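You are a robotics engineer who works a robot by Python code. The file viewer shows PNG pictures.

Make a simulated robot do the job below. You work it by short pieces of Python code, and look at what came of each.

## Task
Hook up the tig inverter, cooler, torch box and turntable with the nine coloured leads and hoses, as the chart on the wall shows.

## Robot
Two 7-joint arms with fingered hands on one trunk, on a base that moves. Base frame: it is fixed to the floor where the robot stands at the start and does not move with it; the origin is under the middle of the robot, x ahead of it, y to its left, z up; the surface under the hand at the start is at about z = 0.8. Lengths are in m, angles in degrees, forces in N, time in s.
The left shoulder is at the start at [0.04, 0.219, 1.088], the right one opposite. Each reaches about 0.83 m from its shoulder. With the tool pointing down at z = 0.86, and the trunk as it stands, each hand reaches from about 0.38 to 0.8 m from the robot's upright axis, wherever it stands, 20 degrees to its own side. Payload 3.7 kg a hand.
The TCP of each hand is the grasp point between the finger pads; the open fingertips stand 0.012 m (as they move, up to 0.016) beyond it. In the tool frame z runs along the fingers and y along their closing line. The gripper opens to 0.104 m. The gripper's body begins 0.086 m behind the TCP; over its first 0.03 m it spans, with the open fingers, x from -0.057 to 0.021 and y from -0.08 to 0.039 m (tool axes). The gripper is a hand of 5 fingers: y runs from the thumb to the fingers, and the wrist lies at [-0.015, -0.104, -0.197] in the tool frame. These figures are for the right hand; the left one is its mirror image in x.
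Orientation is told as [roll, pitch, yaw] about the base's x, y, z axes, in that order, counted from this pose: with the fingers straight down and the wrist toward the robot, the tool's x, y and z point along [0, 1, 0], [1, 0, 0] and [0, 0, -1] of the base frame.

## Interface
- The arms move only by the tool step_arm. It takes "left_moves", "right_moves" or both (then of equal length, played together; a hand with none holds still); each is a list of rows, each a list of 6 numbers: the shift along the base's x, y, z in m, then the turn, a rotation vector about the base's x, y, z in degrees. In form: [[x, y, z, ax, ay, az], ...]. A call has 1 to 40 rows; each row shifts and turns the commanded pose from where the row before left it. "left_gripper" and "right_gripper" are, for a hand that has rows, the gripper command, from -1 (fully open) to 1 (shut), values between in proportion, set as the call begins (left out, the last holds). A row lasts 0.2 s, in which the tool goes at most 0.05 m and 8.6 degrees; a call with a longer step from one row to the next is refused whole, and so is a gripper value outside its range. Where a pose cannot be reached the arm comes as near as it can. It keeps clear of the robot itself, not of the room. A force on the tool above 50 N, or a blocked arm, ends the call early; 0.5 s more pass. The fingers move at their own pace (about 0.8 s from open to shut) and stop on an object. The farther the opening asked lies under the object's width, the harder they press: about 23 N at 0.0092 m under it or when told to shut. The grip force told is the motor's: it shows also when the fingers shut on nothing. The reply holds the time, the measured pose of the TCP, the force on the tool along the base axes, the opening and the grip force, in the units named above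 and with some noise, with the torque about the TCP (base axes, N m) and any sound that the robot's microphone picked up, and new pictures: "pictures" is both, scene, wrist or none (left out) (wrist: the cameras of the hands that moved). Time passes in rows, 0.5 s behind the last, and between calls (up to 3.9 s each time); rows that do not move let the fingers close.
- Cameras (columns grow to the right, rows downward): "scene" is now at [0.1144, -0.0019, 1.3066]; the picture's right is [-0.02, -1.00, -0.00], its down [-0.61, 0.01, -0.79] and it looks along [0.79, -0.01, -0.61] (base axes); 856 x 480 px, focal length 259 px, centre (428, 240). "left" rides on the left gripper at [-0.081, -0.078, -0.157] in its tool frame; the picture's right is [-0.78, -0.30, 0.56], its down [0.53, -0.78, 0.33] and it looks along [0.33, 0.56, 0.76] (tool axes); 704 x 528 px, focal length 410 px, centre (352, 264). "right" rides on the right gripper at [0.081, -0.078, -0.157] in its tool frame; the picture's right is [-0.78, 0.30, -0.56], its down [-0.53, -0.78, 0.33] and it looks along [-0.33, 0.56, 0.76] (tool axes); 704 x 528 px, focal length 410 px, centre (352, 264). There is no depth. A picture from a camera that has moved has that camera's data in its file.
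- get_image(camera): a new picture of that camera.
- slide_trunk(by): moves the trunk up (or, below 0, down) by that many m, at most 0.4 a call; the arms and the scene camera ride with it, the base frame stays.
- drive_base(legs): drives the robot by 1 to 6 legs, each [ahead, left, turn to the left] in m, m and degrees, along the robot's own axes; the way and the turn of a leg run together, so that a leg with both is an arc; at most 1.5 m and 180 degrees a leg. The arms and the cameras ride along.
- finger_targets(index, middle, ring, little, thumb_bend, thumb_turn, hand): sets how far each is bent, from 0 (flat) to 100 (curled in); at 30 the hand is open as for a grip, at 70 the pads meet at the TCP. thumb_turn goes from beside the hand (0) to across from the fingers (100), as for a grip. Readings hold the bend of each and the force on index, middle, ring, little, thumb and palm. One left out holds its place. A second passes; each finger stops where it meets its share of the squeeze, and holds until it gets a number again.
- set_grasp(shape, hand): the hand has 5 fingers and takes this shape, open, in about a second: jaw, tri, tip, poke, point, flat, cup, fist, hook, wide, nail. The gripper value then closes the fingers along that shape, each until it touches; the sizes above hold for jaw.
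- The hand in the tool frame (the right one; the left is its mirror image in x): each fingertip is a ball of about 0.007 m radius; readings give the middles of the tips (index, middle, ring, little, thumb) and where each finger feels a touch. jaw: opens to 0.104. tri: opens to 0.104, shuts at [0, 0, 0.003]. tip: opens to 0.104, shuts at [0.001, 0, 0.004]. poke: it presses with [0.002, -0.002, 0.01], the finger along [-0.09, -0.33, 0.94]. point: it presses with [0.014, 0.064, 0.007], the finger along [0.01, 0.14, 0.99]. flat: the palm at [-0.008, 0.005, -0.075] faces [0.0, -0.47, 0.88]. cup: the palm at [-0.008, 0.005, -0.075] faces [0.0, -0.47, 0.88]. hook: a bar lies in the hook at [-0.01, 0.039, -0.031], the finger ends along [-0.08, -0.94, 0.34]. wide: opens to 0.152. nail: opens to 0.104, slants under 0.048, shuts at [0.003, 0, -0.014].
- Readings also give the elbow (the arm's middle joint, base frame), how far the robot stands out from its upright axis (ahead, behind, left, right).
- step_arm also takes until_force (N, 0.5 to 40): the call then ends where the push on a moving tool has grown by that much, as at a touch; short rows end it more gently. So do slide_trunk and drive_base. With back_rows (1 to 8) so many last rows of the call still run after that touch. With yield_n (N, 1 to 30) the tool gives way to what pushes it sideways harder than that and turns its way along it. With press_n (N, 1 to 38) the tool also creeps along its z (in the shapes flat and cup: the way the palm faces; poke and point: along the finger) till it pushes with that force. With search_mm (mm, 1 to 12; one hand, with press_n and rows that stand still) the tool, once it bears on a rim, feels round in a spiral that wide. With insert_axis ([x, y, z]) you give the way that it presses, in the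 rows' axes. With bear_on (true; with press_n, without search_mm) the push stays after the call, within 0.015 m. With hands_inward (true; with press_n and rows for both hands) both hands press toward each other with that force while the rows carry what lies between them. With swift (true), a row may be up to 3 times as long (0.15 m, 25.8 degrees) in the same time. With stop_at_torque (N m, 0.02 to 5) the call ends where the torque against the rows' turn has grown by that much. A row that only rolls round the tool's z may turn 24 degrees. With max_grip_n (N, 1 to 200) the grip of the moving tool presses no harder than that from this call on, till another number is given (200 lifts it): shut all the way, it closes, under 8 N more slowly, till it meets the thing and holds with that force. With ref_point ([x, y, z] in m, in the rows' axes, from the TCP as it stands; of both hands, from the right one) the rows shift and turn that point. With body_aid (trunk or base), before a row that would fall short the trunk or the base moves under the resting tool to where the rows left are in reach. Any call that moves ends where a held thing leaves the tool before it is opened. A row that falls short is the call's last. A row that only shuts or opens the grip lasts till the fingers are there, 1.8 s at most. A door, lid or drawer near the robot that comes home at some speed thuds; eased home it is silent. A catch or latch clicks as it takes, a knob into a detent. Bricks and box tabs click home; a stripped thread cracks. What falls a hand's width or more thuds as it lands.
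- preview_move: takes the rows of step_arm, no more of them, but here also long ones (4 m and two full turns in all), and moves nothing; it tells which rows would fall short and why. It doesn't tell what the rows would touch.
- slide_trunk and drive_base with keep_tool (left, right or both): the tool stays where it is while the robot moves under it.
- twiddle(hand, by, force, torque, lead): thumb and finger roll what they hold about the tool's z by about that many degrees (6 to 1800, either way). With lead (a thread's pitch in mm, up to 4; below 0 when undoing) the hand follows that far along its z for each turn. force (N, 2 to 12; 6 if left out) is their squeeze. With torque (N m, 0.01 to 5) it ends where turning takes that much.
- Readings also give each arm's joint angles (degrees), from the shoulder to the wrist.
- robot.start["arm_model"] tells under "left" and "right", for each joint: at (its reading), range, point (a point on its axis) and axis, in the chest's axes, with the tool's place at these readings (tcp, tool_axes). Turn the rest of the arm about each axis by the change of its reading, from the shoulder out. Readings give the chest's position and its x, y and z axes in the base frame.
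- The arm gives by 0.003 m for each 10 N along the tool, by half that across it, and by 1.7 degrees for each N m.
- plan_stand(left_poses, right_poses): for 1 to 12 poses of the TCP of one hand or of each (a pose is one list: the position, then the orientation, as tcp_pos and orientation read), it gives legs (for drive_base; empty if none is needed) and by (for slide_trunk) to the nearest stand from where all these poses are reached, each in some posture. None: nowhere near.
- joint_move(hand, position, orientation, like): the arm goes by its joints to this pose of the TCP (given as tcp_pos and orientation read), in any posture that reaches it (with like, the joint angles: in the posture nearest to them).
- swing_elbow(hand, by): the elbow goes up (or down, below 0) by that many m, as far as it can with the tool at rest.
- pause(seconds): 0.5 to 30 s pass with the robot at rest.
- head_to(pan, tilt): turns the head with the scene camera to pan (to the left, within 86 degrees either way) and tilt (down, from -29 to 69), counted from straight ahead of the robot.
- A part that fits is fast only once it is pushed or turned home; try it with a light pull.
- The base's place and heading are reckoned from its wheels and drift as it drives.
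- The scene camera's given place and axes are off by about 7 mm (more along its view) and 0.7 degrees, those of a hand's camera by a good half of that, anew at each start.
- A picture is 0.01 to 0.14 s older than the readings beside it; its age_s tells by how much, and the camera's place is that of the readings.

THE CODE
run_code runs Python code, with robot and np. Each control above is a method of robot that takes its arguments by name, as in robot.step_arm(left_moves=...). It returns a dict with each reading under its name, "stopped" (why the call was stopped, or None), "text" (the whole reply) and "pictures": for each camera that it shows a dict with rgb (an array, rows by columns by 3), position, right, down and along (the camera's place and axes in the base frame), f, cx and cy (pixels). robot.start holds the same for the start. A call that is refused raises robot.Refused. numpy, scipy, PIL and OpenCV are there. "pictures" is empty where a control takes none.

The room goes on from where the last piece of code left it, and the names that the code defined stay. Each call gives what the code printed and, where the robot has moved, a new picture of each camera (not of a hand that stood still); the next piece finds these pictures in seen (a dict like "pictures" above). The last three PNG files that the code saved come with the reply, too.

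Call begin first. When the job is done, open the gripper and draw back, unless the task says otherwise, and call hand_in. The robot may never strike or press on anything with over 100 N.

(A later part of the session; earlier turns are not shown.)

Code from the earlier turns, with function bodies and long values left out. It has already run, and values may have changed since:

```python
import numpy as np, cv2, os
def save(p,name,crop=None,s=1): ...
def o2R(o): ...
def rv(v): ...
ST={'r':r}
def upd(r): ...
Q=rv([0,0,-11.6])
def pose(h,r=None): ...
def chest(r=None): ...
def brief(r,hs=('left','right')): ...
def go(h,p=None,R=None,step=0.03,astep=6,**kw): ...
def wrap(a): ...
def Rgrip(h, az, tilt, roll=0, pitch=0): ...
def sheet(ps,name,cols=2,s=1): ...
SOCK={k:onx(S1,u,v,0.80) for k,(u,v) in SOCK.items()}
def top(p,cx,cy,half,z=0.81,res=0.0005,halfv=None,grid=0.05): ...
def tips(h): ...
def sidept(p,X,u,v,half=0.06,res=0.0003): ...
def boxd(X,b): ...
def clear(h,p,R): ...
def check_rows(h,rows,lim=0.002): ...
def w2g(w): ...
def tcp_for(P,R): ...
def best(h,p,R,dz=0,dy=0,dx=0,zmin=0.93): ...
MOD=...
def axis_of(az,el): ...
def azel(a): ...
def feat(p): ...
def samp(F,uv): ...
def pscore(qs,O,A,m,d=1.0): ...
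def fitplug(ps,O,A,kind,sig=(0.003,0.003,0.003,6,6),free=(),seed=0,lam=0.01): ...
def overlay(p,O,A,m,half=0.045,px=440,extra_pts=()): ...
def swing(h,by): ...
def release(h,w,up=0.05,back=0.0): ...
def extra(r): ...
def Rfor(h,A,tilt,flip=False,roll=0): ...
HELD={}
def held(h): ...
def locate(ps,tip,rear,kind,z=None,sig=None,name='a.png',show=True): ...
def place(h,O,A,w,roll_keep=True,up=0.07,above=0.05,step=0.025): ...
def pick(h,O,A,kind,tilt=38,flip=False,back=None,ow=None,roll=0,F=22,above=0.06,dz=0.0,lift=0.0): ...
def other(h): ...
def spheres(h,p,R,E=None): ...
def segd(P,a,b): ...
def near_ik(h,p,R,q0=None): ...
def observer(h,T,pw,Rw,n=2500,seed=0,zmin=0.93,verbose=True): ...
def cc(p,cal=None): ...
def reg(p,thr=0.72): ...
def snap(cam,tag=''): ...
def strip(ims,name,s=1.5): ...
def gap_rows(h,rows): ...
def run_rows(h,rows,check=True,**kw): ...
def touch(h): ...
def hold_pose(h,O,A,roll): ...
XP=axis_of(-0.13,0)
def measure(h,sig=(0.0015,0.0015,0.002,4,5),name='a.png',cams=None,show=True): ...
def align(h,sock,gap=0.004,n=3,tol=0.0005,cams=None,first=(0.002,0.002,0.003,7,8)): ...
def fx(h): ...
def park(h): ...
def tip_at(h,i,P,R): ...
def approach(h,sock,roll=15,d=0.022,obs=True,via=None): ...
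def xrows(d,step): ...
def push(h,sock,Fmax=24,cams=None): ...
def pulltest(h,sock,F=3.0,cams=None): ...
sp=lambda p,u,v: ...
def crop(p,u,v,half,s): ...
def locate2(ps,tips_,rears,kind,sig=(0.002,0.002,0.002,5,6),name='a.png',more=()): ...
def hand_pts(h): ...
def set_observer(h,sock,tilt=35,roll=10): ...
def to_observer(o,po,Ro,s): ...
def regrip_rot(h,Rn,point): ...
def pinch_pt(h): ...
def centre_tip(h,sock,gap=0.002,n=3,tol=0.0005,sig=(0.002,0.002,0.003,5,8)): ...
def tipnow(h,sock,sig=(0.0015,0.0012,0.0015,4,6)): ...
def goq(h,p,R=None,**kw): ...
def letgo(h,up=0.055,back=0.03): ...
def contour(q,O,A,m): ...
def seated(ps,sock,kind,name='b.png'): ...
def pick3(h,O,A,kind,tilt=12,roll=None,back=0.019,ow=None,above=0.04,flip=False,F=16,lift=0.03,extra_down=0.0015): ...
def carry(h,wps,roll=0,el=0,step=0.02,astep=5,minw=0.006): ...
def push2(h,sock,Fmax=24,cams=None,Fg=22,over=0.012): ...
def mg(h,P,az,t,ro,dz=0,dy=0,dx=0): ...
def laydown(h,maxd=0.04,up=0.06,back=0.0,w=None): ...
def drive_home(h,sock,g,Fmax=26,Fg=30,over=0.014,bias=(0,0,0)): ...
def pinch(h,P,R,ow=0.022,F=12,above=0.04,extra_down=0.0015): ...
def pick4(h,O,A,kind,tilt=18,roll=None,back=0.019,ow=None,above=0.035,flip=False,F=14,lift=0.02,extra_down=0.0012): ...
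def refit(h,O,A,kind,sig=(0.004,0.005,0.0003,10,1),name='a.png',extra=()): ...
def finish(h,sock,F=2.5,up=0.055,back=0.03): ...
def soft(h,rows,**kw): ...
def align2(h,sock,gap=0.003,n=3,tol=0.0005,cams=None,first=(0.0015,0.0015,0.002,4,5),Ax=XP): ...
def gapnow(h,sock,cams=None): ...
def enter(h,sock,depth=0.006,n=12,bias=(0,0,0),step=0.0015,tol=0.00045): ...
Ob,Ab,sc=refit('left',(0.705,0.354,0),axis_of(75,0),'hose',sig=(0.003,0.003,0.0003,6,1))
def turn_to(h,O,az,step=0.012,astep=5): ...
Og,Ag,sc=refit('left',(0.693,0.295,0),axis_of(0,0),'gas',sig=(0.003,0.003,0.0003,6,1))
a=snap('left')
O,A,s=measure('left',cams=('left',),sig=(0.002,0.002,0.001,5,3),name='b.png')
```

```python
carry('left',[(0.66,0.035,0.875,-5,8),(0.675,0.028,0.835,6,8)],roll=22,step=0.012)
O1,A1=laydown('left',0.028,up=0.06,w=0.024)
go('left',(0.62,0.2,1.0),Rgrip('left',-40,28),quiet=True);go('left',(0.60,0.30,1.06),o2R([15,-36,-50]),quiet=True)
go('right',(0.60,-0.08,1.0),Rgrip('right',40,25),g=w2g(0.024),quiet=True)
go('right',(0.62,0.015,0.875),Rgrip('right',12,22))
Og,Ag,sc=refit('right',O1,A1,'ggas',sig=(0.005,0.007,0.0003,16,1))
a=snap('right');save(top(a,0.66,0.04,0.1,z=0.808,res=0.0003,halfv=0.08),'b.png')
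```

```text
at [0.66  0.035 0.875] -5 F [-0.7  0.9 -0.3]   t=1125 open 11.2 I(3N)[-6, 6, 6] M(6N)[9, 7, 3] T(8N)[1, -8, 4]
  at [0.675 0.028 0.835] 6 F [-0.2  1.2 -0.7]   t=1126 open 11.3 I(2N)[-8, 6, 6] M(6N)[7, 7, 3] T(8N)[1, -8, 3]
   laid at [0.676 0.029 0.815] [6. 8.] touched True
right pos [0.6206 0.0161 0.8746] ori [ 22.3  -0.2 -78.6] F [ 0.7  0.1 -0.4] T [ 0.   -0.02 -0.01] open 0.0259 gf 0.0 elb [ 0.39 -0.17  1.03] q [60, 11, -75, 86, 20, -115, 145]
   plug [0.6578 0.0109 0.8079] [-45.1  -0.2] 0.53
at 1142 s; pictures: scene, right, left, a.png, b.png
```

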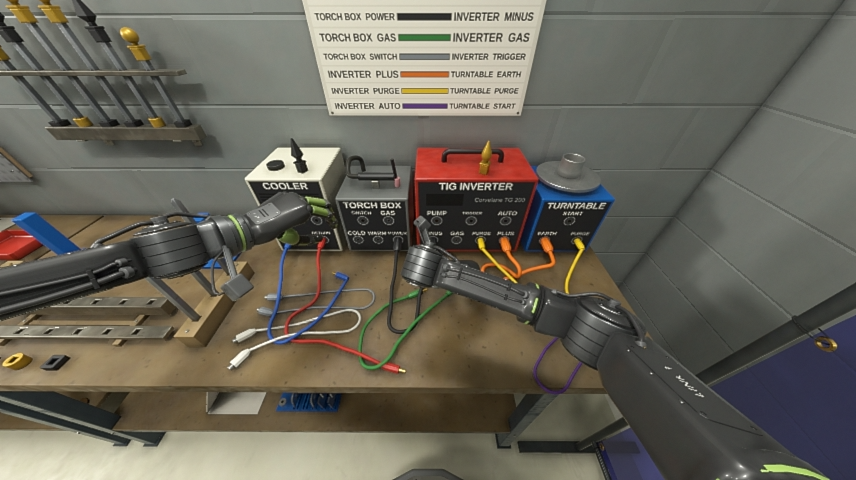

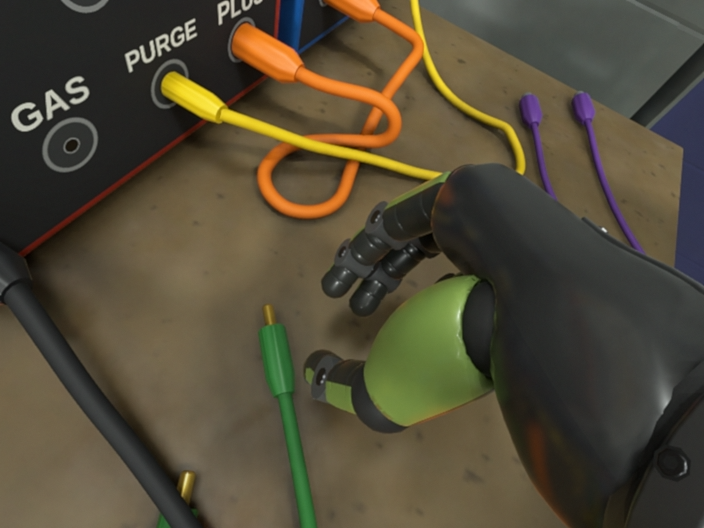

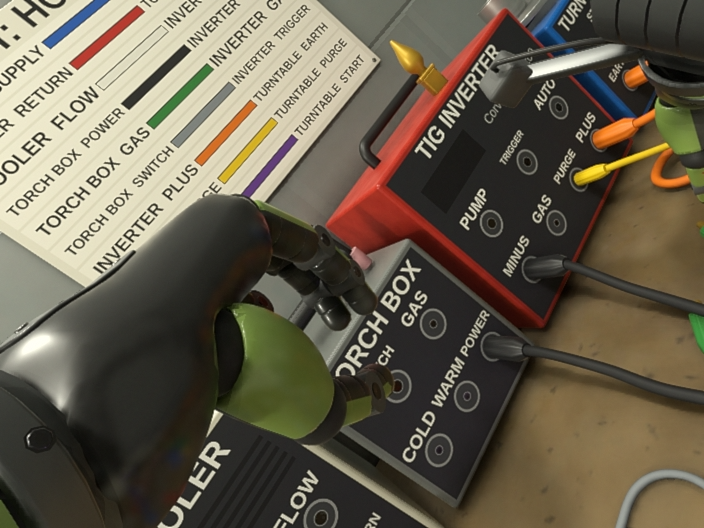

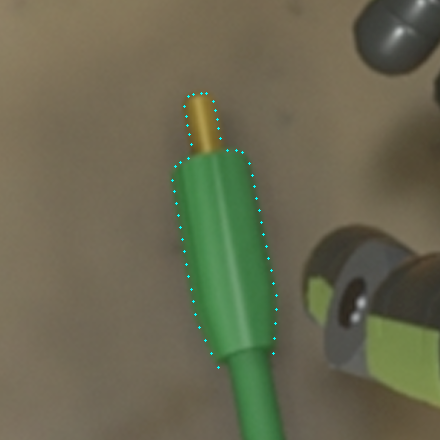

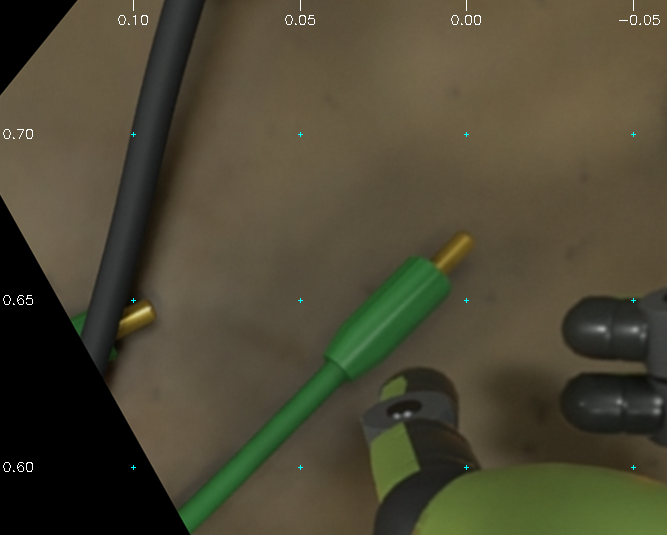

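```python
go('right',(0.62,0.0,0.93),Rgrip('right',70,10),quiet=True)
go('right',(0.64,0.02,0.88),Rgrip('right',135,0),quiet=True)
pick4('right',Og,Ag,'ggas',tilt=0,flip=True,back=0.017,F=12,lift=0.02)
turn_to('right',(0.54,-0.06,0.85),-70);turn_to('right',(0.45,-0.14,0.85),-90);s1=snap('scene')
turn_to('right',(0.45,-0.20,0.84),-90);s2=snap('scene');brief(ST['r'],['right'])
sheet([top(x,0.55,0.08,0.3,z=0.805,res=0.0008,halfv=0.2) for x in(s1,s2)],'a.png',2)
```

```text
roll -2 down [-0.  -0.3  1.2] touched True  half [0.4 0.8 1.2] Fz 3.6 open 0.0176
   shut [ 0.5 -0.9  0.4] F [-0.7 -0.5  2.3]   t=1157 open 11.1 I(6N)[8, 7, 4] M(5N)[-9, 8, 3] T(12N)[0, -9, 4]
   t=1158 open 11.0 I(6N)[8, 6, 4] M(5N)[-9, 8, 3] T(11N)[0, -8, 2]
   t=1159 open 11.1 I(7N)[9, 7, 3] M(6N)[-10, 8, 4] T(12N)[0, -8, 3]
   t=1162 open 12.0 I(7N)[8, 7, 4] M(5N)[-8, 9, 3] T(12N)[0, -8, 2]
   t=1164 open 9.3 I(6N)[9, 7, 4] M(5N)[-9, 8, 4] T(11N)[0, -9, 3]
   t=1166 open 10.0 I(7N)[9, 6, 4] M(5N)[-9, 8, 4] T(12N)[0, -9, 3]
right pos [ 0.4482 -0.1844  0.842 ] ori [ 0.3 -1.8 -0.1] F [ 0.   0.4 -0.9] T [-0.02  0.01 -0.02] open 0.01 gf 12.2 elb [ 0.19 -0.44  1.13] q [46, 77, -79, 134, 20, -59, 77]
at 1166 s; pictures: scene, right, a.png
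```

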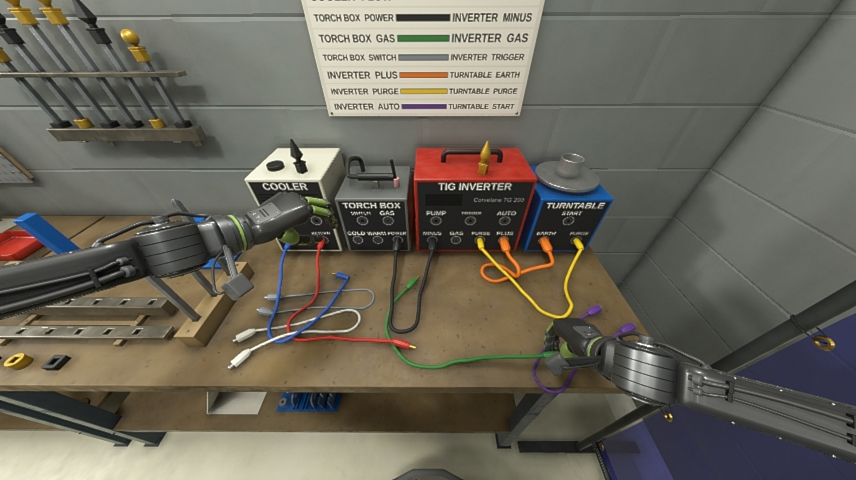

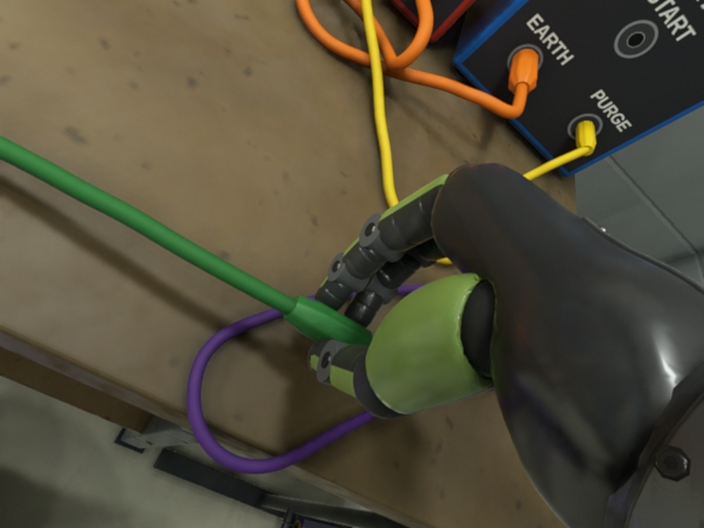

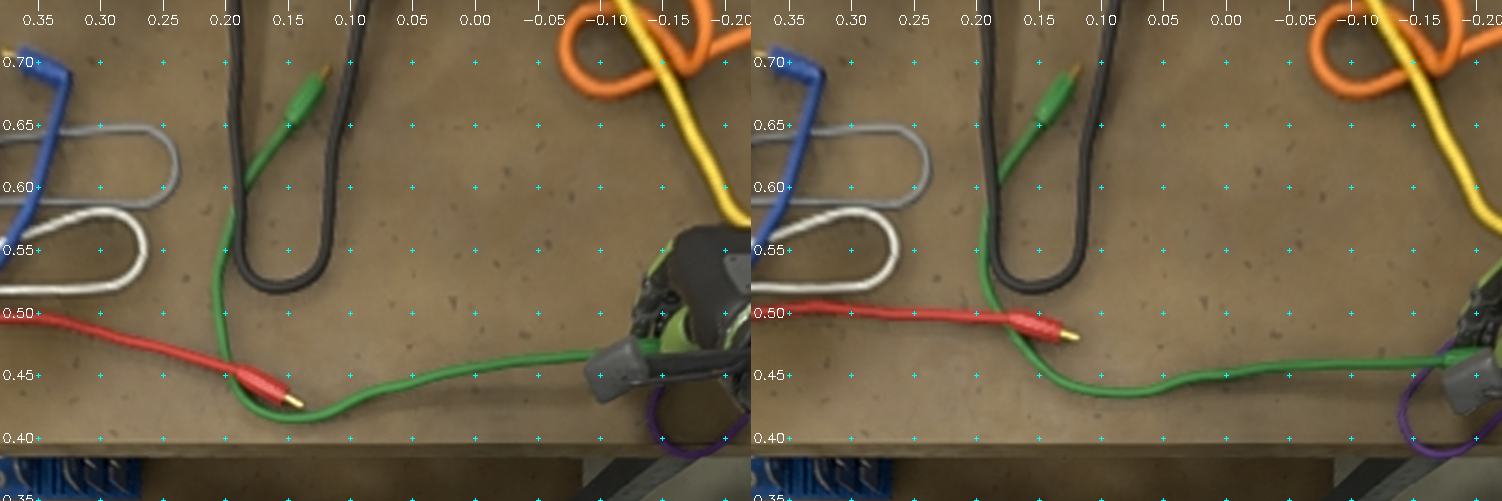

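```python
turn_to('right',(0.50,-0.23,0.90),-105);swing('right',-0.1)
def elb(): return Q.T@np.array(ST['r']['right_elbow'])
ss=[]
for P,az in (((0.52,-0.28,0.95),-120),((0.55,-0.33,1.0),-130),((0.57,-0.37,1.04),-135)):
    turn_to('right',P,az);print('   elbow',elb().round(2),'F',(Q.T@ST['r']['right_ft_force']).round(1));ss.append(snap('scene'))
    if elb()[1]<-0.45: break
sheet([top(x,0.55,0.05,0.25,z=0.805,res=0.0008,halfv=0.2) for x in ss],'a.png',3)
```

```text
t=1168 open 10.1 I(6N)[10, 7, 4] M(5N)[-10, 6, 2] T(12N)[0, -9, 4]
right pos [ 0.5033 -0.2122  0.9031] ori [  0.4  -1.7 -14.8] F [-0.   0.7 -1.5] T [-0.03  0.01  0.02] open 0.0105 gf 12.1 elb [ 0.19 -0.4   1.04] q [19, 61, -27, 130, 32, -84, 61]
   t=1172 open 10.9 I(6N)[8, 6, 3] M(6N)[-9, 8, 3] T(12N)[0, -9, 4]
   elbow [ 0.21 -0.4   1.05] F [-0.3  0.9 -1.1]
   t=1174 open 11.0 I(4N)[7, 4, 5] M(5N)[-8, 7, 2] T(10N)[2, -8, 4]
   elbow [ 0.24 -0.4   1.07] F [ 0.2  0.  -1.1]
   t=1177 open 7.8 I(0N)[3, 4, 6] M(8N)[-8, 8, 2] T(8N)[-1, -8, 4]
   elbow [ 0.26 -0.39  1.08] F [ 0.1 -0.9 -1.2]
at 1177 s; pictures: scene, right, a.png
```

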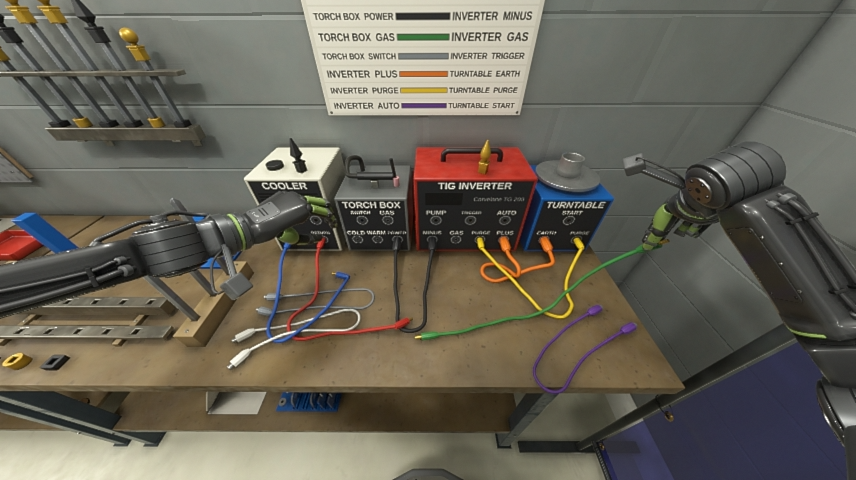

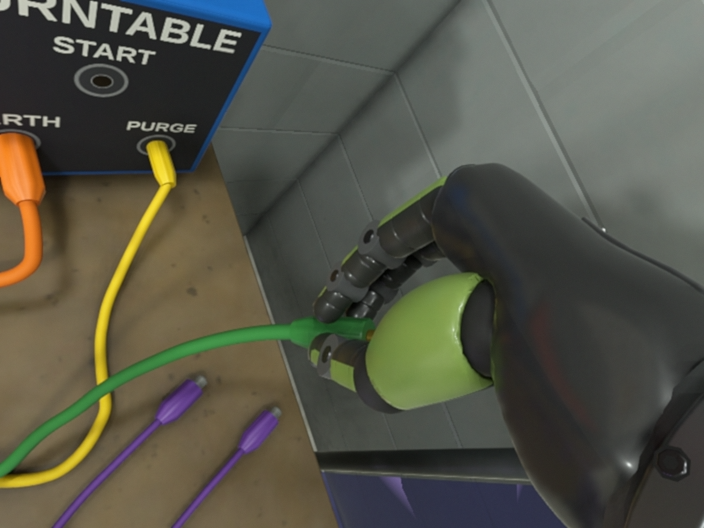

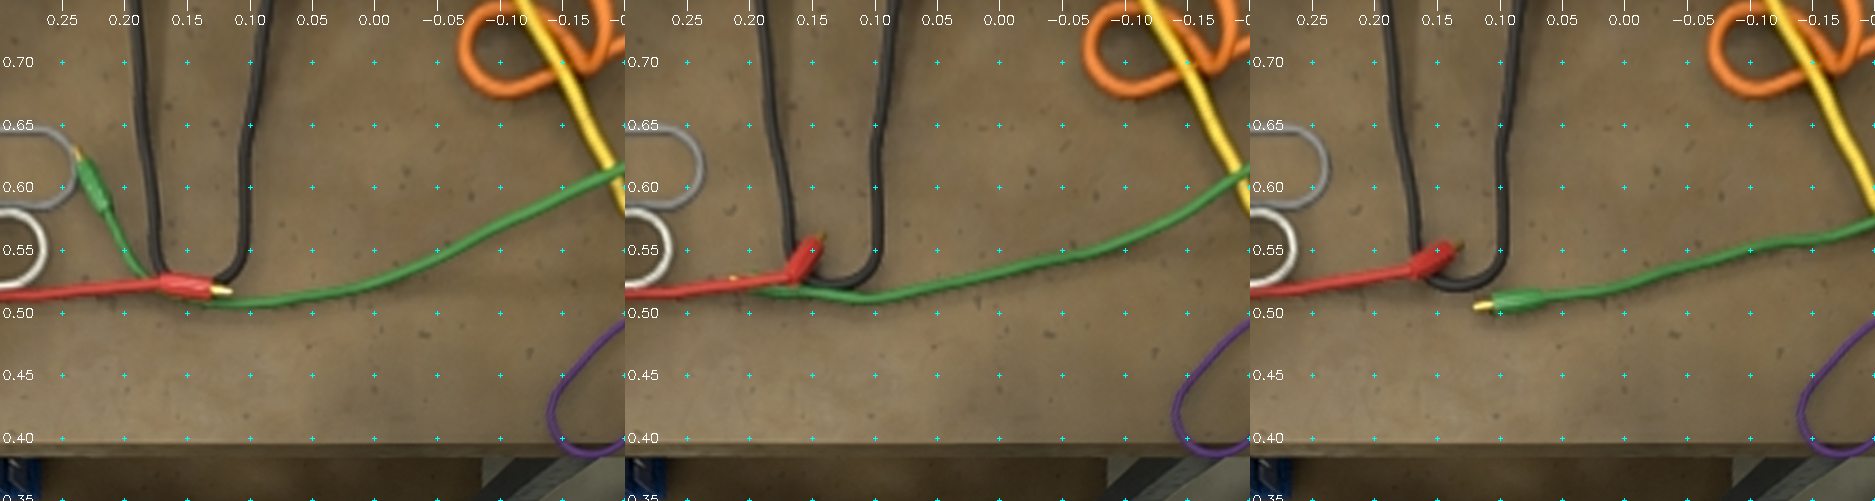

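```python
for P,az in (((0.60,-0.27,0.93),-135),((0.60,-0.17,0.88),-135),((0.52,-0.10,0.85),-140),((0.445,-0.09,0.835),-140)):
    turn_to('right',P,az,step=0.018)
O1,A1=laydown('right',0.04,up=0.07)
go('right',(0.52,-0.05,0.95),Rgrip('right',80,15),quiet=True)
go('right',(0.485,0.04,0.88),Rgrip('right',92,18),g=w2g(0.023))
a=snap('right');s=snap('scene');save(top(s,0.58,0.0,0.3,z=0.805,res=0.0007,halfv=0.2),'b.png');save(top(a,0.52,0.11,0.09,z=0.808,res=0.0003,halfv=0.07),'a.png')
```

```text
t=1180 open 7.8 I(1N)[4, 3, 6] M(10N)[-8, 8, 2] T(10N)[-1, -7, 4]
   t=1182 open 8.7 I(2N)[4, 4, 11] M(10N)[-8, 8, 3] T(10N)[-3, -6, 3]
   t=1184 open 8.3 I(4N)[4, 6, 10] M(8N)[-8, 7, 3] T(10N)[-2, -7, 3]
Traceback (most recent call last):
  File "code146", line 4, in turn_to
    Oc,Ac=held(h);p,R=pose(h);R2=rv([0,0,wrap(az-azel(Ac)[0])])@R;go(h,np.asarray(O)-R2@HELD[h]['O'],R2,step=step,astep=astep,quiet=True);touch(h)
                                                                  ~~^^^^^^^^^^^^^^^^^^^^^^^^^^^^^^^^^^^^^^^^^^^^^^^^^^^^^^^^^^^^^^^^^^^^^
  File "code10", line 42, in go
    return run_rows(h,rows_to(p0,Rc,p,R,step,astep),**kw)
  File "code45", line 12, in run_rows
    return _run_rows(h,rows,check=check,**kw)
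  File "code10", line 34, in run_rows
    if r.get('stopped') and 'until_force' not in kw and 'press_n' not in kw and 'stop_at_torque' not in kw: raise RuntimeError(r['stopped'])
                                                                                                            ^^^^^^^^^^^^^^^^^^^^^^^^^^^^^^^^
RuntimeError: stopped in row 5 (right hand): the held thing left the tool; the commanded pose is now the measured one
at 1186 s; pictures: scene, right
```

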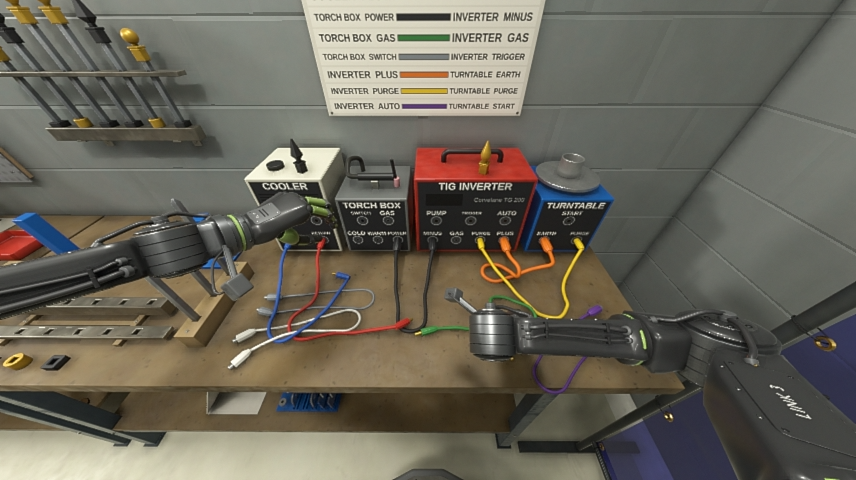

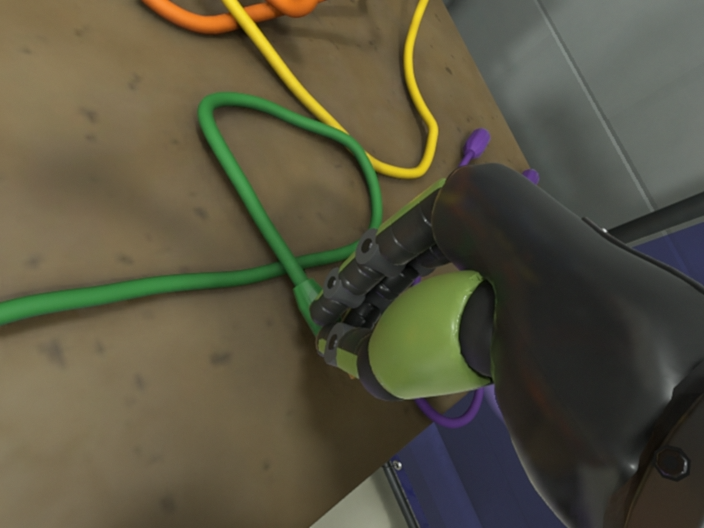

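```python
p,R=pose('right');goq('right',p+[0,0,0.06],R,g=w2g(0.023),quiet=True)
go('right',(0.52,-0.05,0.95),Rgrip('right',80,15),quiet=True)
go('right',(0.49,0.04,0.88),Rgrip('right',92,18))
a=snap('right');s=snap('scene');save(top(s,0.58,0.0,0.3,z=0.805,res=0.0007,halfv=0.2),'b.png');save(top(a,0.52,0.11,0.09,z=0.808,res=0.0003,halfv=0.07),'a.png')
```

```text
right pos [0.4887 0.0395 0.8786] ori [18.5 -0.   1.8] F [ 0.6 -0.4 -1.2] T [ 0.06 -0.02 -0.04] open 0.0227 gf 0.0 elb [ 0.36 -0.33  1.12] q [75, 42, -101, 127, 28, -66, 105]
at 1190 s; pictures: scene, right, b.png, a.png
```

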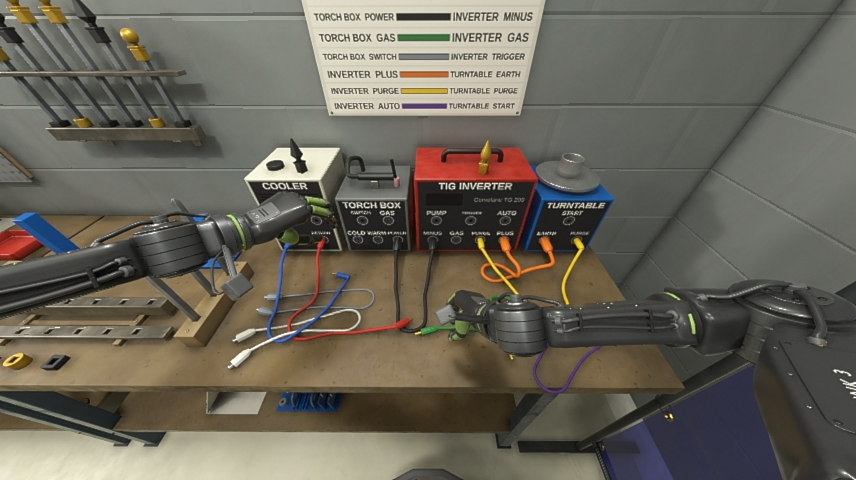

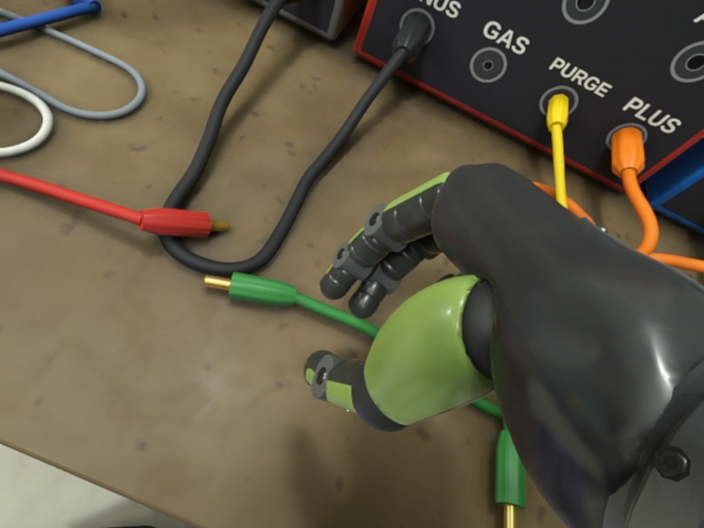

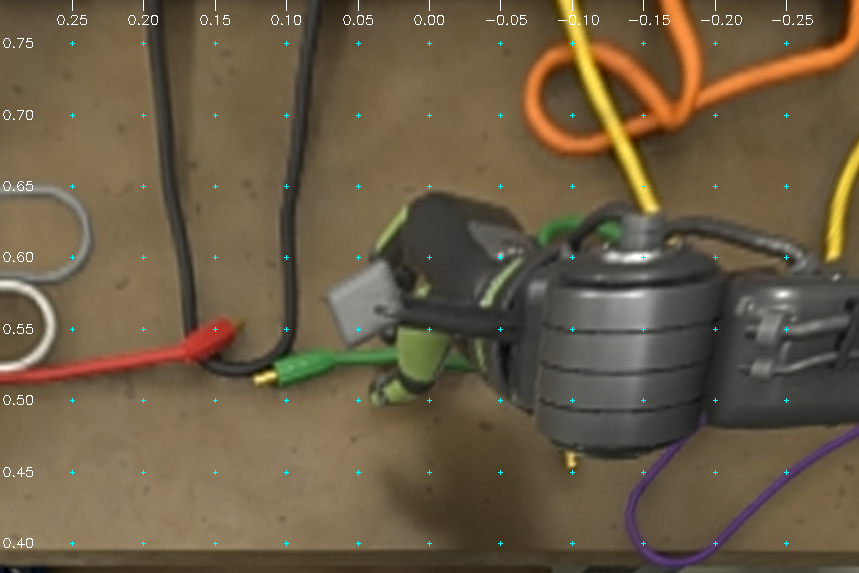

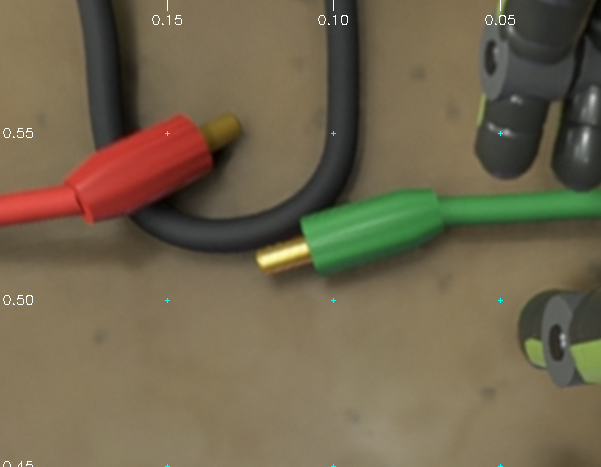

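```python
def pinch_drag(h,P,R,path,ow=0.022,F=6,above=0.035,up=0.045,turn=0,lift=0.0008):
    T=tcp_for([P[0],P[1],0.8085],R)
    goq(h,T+[0,0,above],R,g=w2g(ow),quiet=True);go(h,T+[0,0,0.016],R,step=0.02,quiet=True)
    d=pose(h)[0][2]-T[2]+0.001;n=int(d/0.003)+1
    r=run_rows(h,[[0,0,-d/n,0,0,0]]*n,until_force=2.5,check=False,quiet=True);print('   down',((pose(h)[0]-T)*1000).round(1),bool(r['stopped']),end='')
    soft(h,[[0]*6]*5,g=1.0,max_grip_n=F);touch(h)
    for q in path:
        q=np.array([q[0],q[1],0.]);n=int(np.linalg.norm(q)/0.008)+1
        rows=[list(q/n)+[0,0,turn/len(path)/n] for i in range(n)];rows[0][2]+=lift;lift=0
        soft(h,rows);touch(h)
    soft(h,[[0]*6]*3,g=w2g(ow));p,R=pose(h);goq(h,p+[0,0,up],R,step=0.015,quiet=True)
Og,Ag=locate([a],(206,281),(296,297),'ggas')
pinch_drag('right',Og-0.034*Ag,Rgrip('right',100,4,-2),[(-0.008,-0.03),(0.0,-0.03)],ow=0.021)
p,R=pose('right');go('right',p+[-0.01,-0.02,0.01],Rgrip('right',92,18),quiet=True)
Og,Ag,sc=refit('right',Og+[-0.008,-0.06,0],Ag,'ggas',sig=(0.008,0.006,0.0003,14,1))
```

```text
plug [0.5159 0.1074 0.808 ] [105.9   0. ] score 0.681
   down [-0.1  0.6  0. ] True   t=1196 open 10.8 I(4N)[10, 7, 5] M(2N)[-7, 7, 4] T(6N)[1, -9, 2]
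   t=1197 open 10.8 I(4N)[9, 7, 5] M(2N)[-7, 7, 4] T(6N)[1, -7, 2]
   t=1198 open 10.8 I(3N)[8, 6, 5] M(2N)[-7, 6, 4] T(6N)[1, -8, 2]
   plug [0.5052 0.0489 0.808 ] [108.2   0.1] 0.67
at 1202 s; pictures: scene, right, a.png
```

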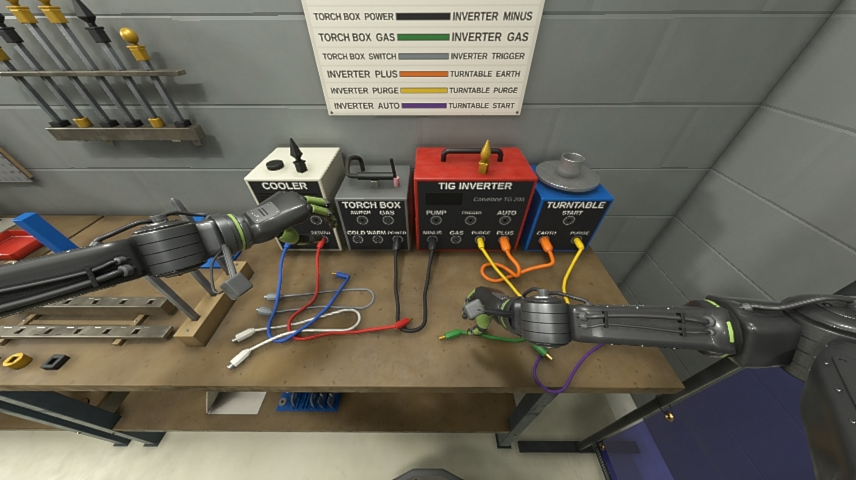

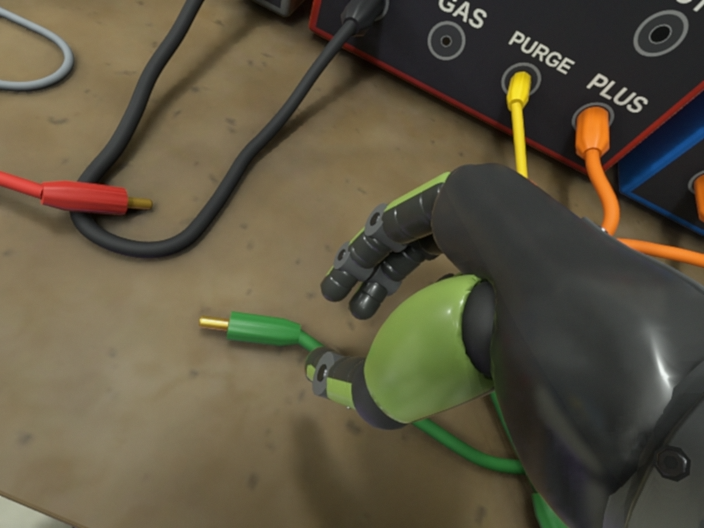

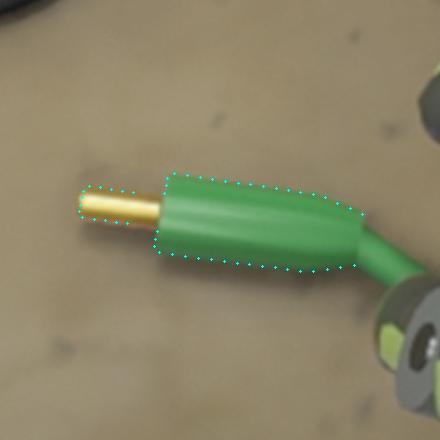

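```python
pick4('right',Og,Ag,'ggas',tilt=23,back=0.019,F=12,lift=0.02)
o,po,Ro,s_=set_observer('right','IGAS',28,14)
carry('right',[(0.58,0.02,0.86,65),(0.69,0.0,0.865,15)],roll=8)
go('left',po+[-0.04,0.0,0.05],Ro,quiet=True);go('left',po,Ro,quiet=True)
p,R=hold_pose('right',SOCK['IGAS']-0.042*XP,axis_of(0,2),14);go('right',p,R,step=0.015);touch('right')
O,A=tipnow('right','IGAS',sig=(0.002,0.002,0.003,6,8));print(HELD['right']['O'],HELD['right']['A'])
print(clear('right',*hold_pose('right',SOCK['IGAS'],XP,14))[:2])
```

```text
roll -8 down [2.1 0.8 4.4] touched True  half [-0.1  0.4  3.7] Fz 3.0 open 0.0197
   shut [0.  1.2 3.7] F [0.1 0.4 2.4]   t=1211 open 10.9 I(6N)[8, 8, 6] M(6N)[-8, 6, 3] T(11N)[-1, -8, 3]
   t=1212 open 9.8 I(3N)[7, 6, 7] M(4N)[-8, 5, 3] T(7N)[0, -7, 2]
   t=1213 open 9.8 I(3N)[7, 6, 6] M(4N)[-8, 6, 3] T(7N)[0, -8, 4]
observer [0.7099 0.2585 0.9456] [ 30. -48. -82.] dist 0.43 angle 65 gap 0.13 margin 40
  at [0.58 0.02 0.86] 65 F [0.3 1.  0.1]   t=1216 open 11.5 I(3N)[7, 6, 7] M(4N)[-8, 7, 3] T(7N)[1, -8, 4]
  at [0.69  0.    0.865] 15 F [ 0.8  0.1 -0.3]   t=1218 open 11.4 I(2N)[7, 7, 8] M(5N)[-8, 7, 2] T(7N)[0, -8, 3]
right pos [0.7362 0.0015 0.8653] ori [ 24.9  14.3 -88.8] F [1.5 0.2 0.4] T [-0.01 -0.    0.01] open 0.011 gf 8.8 elb [ 0.42 -0.14  1.09] q [72, 6, -80, 53, 39, -89, 148]
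   t=1223 open 11.0 I(2N)[8, 6, 7] M(4N)[-8, 6, 2] T(6N)[0, -8, 4]
   sock-tip mm [25.4 -0.   2.7] [-1.7 -4.4] 0.528
[ 0.0144 -0.0005  0.0153] [0.8775 0.0671 0.4749]
[(np.float64(0.0055), 'cam', 'inverter'), (np.float64(0.0179), 'index', 'inverter')]
at 1223 s; pictures: scene, right, left, a.png
```

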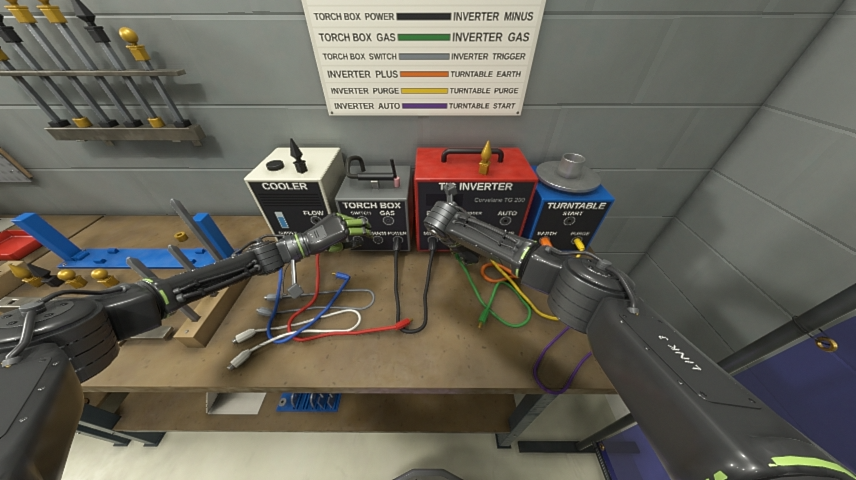

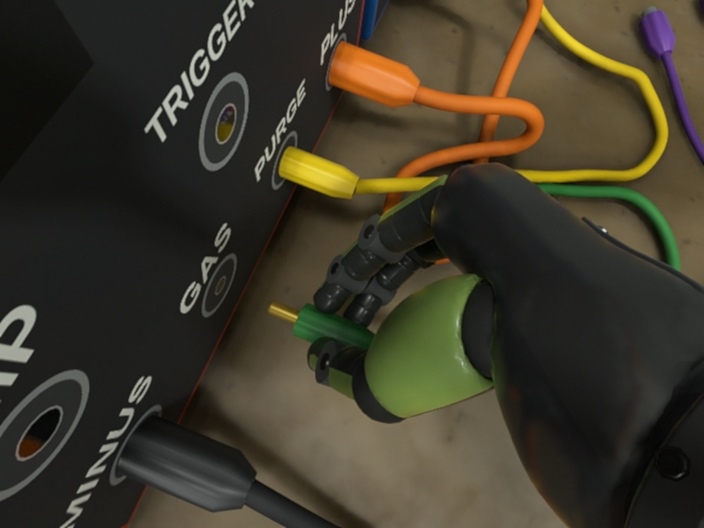

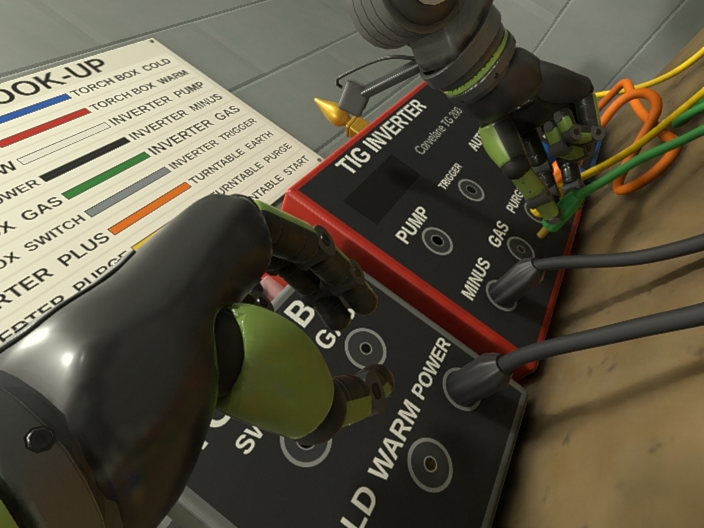

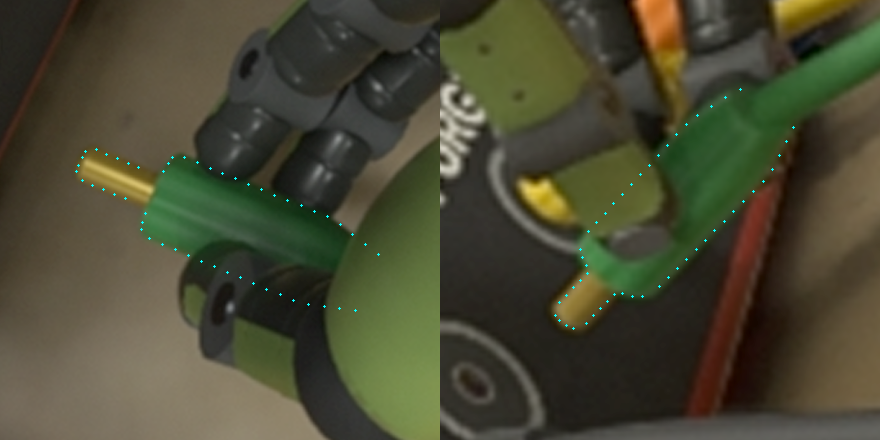

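```python
def plug_in(h,sock,Ax=XP,bias=(0,0,0),Fmax=17,Fg=20,over=0.007,depth=0.004):
    Lp=MOD[HELD[h]['kind']]['Lp']
    align2(h,sock,gap=0.004,n=2,Ax=Ax,tol=0.001)
    if not enter(h,sock,bias=bias,depth=depth): print('NOT ENTERED');return False
    touch(h);print('   ',clear(h,*pose(h))[:1]);g=(SOCK[sock]-held(h)[0])[0]
    ok=drive_home(h,sock,g,Fmax=Fmax,Fg=Fg,over=over)
    if ok: finish(h,sock)
    return ok
ok=plug_in('right','IGAS',Ax=axis_of(0,1.5),bias=(0,0,0.0003))
```

```text
tip err mm [21.3  0.   2.9] az,el [-1.8 -4.6] score 0.53
   tip err mm [ 0.2 -0.9  1.3] az,el [0.8 1.5] score 0.543
   tip err mm [-0.3  0.3 -0.4] az,el [0.7 1.4] score 0.545
   tip [ 3.6  0.4 -0.1] [0.7 1.4] F [-0.7  0.3 -0.9] 0.549
   tip [-0.9 -0.8  0.7] [0.8 1.3] F [-0.9  0.2 -0.4] 0.542
   tip [-0.   0.1 -0.3] [0.5 1.3] F [0.4 0.1 0. ] 0.532
   tip [-1.1  0.1 -0. ] [1.  0.2] F [-0.4 -0.5 -0.4] 0.497
   tip [-2.7 -0.   0.3] [0.3 0.6] F [ 0.5  0.7 -0.2] 0.478
   tip [-5.  -0.7 -0.3] [2.1 1.1] F [-3.4 -0.4  0.9] 0.472
   t=1228 open 10.6 I(3N)[9, 5, 7] M(7N)[-8, 7, 3] T(9N)[0, -8, 3]
    [(np.float64(0.0212), 'cam', 'inverter')]
   +4.5 F [-3.9  0.9  1.3]   t=1229 open 9.1 I(6N)[8, 4, 6] M(10N)[-9, 7, 4] T(16N)[-1, -8, 3]
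   +7.5 F [-7.5  0.4  1.5]   t=1230 open 8.7 I(7N)[7, 5, 6] M(12N)[-8, 8, 3] T(19N)[-2, -8, 3]
   +10.5 F [-9.8 -1.   2.2]   t=1230 open 8.6 I(8N)[7, 4, 6] M(12N)[-8, 8, 3] T(20N)[-2, -8, 3]
  >> heard: snap
   +13.5 F [-9.5  0.2  1.8]   t=1231 open 8.5 I(8N)[6, 5, 6] M(12N)[-8, 6, 3] T(20N)[0, -10, 3]
   face gap mm [ 0.  -0.5  0.3] [2.4 0.4] score 0.486
   snap True
   pull [2.7 2.5 0.3]
   IGAS seated: gap mm [ 0.4 -0.1 -0.1] [1.5 0. ] 0.676
at 1238 s; pictures: scene, right, a.png, b.png
```

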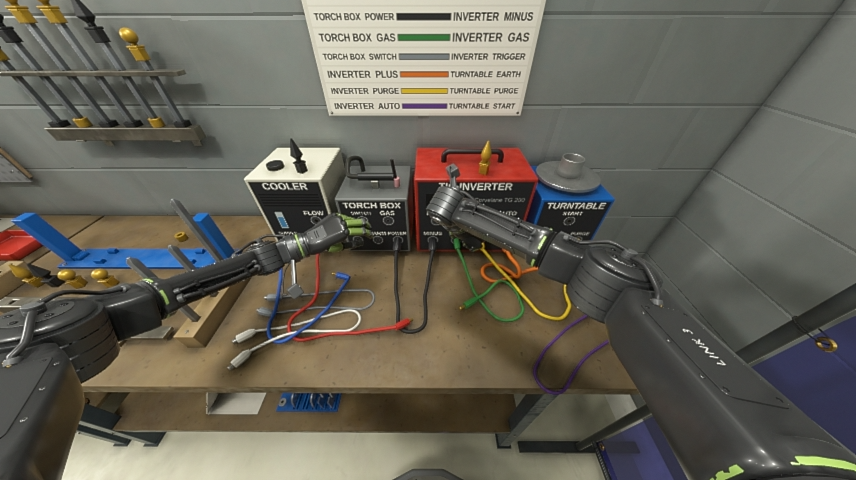

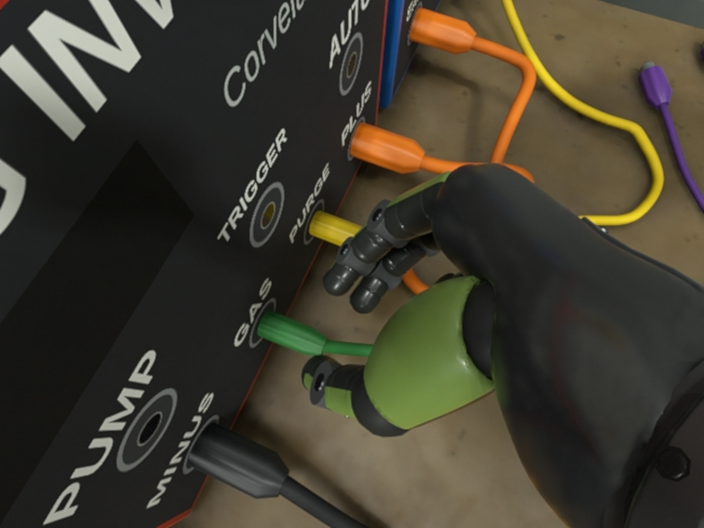

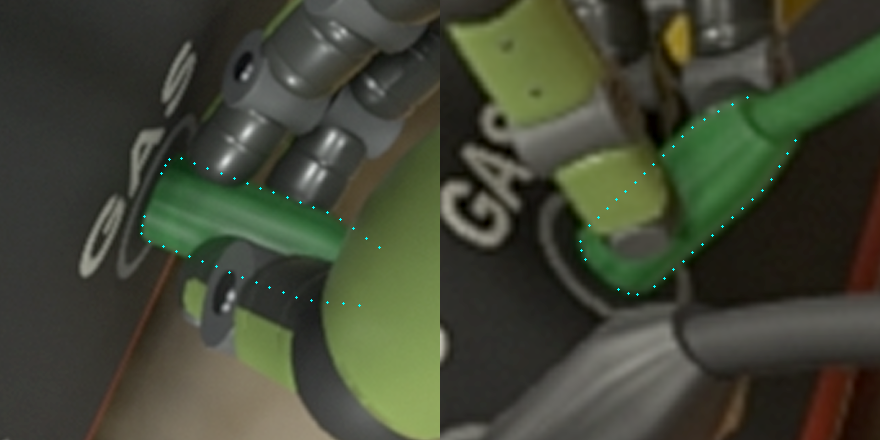

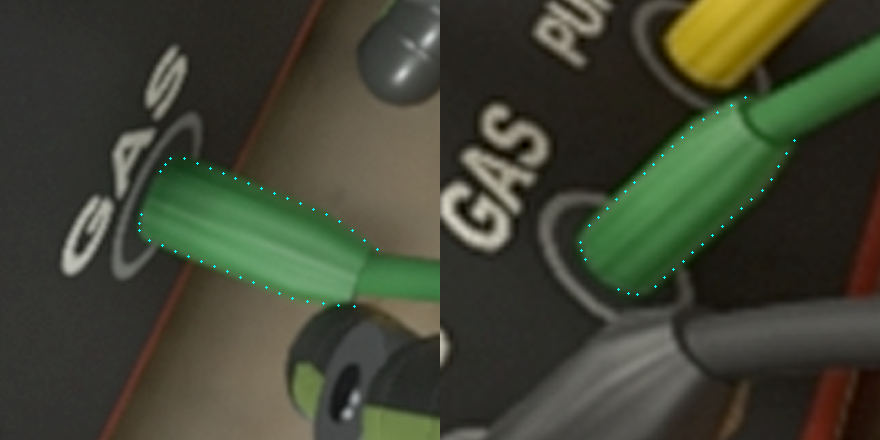

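```python
go('right',(0.64,-0.08,1.02),Rgrip('right',30,28,5),quiet=True);park('right')
print(chest()[0])
for P in ((0.69,0.345,0.808),(0.66,0.38,0.808)):
  for t in (15,22):
    for dz in (0.04,0,-0.05,-0.1):
        print(P,t,dz,[mg('left',P,az,t,-7,dz) for az in (20,30,40,50,60)])
print(robot.start['arm_model']['left'].keys() if isinstance(robot.start['arm_model']['left'],dict) else None)
print([j['range'] for j in robot.start['arm_model']['left']['joints']])
```

```text
[0.0796 0.0884 1.1878]
(0.69, 0.345, 0.808) 15 0.04 [-99, -99, -99, -99, -99]
(0.69, 0.345, 0.808) 15 0 [22, -99, -99, -99, -99]
(0.69, 0.345, 0.808) 15 -0.05 [19, 17, -99, -99, -99]
(0.69, 0.345, 0.808) 15 -0.1 [17, 14, -99, -99, -99]
(0.69, 0.345, 0.808) 22 0.04 [20, -99, -99, -99, -99]
(0.69, 0.345, 0.808) 22 0 [16, 15, -99, -99, -99]
(0.69, 0.345, 0.808) 22 -0.05 [12, 12, -99, -99, -99]
(0.69, 0.345, 0.808) 22 -0.1 [10, 10, 12, -99, -99]
(0.66, 0.38, 0.808) 15 0.04 [19, 19, -99, -99, -99]
(0.66, 0.38, 0.808) 15 0 [15, 14, -99, -99, -99]
(0.66, 0.38, 0.808) 15 -0.05 [13, 11, 12, -99, -99]
(0.66, 0.38, 0.808) 15 -0.1 [13, 10, 10, 9, -99]
(0.66, 0.38, 0.808) 22 0.04 [18, 17, -99, -99, -99]
(0.66, 0.38, 0.808) 22 0 [14, 14, 12, -99, -99]
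(0.66, 0.38, 0.808) 22 -0.05 [8, 6, 7, 10, -99]
(0.66, 0.38, 0.808) 22 -0.1 [8, 5, 3, 5, -99]
dict_keys(['at', 'range', 'point', 'axis', 'slides', 'tcp', 'tool_axes'])
Traceback (most recent call last):
  File "code157", line 8, in <module>
    print([j['range'] for j in robot.start['arm_model']['left']['joints']])
                               ~~~~~~~~~~~~~~~~~~~~~~~~~~~~~~~~^^^^^^^^^^
KeyError: 'joints'
at 1244 s; pictures: scene, right
```

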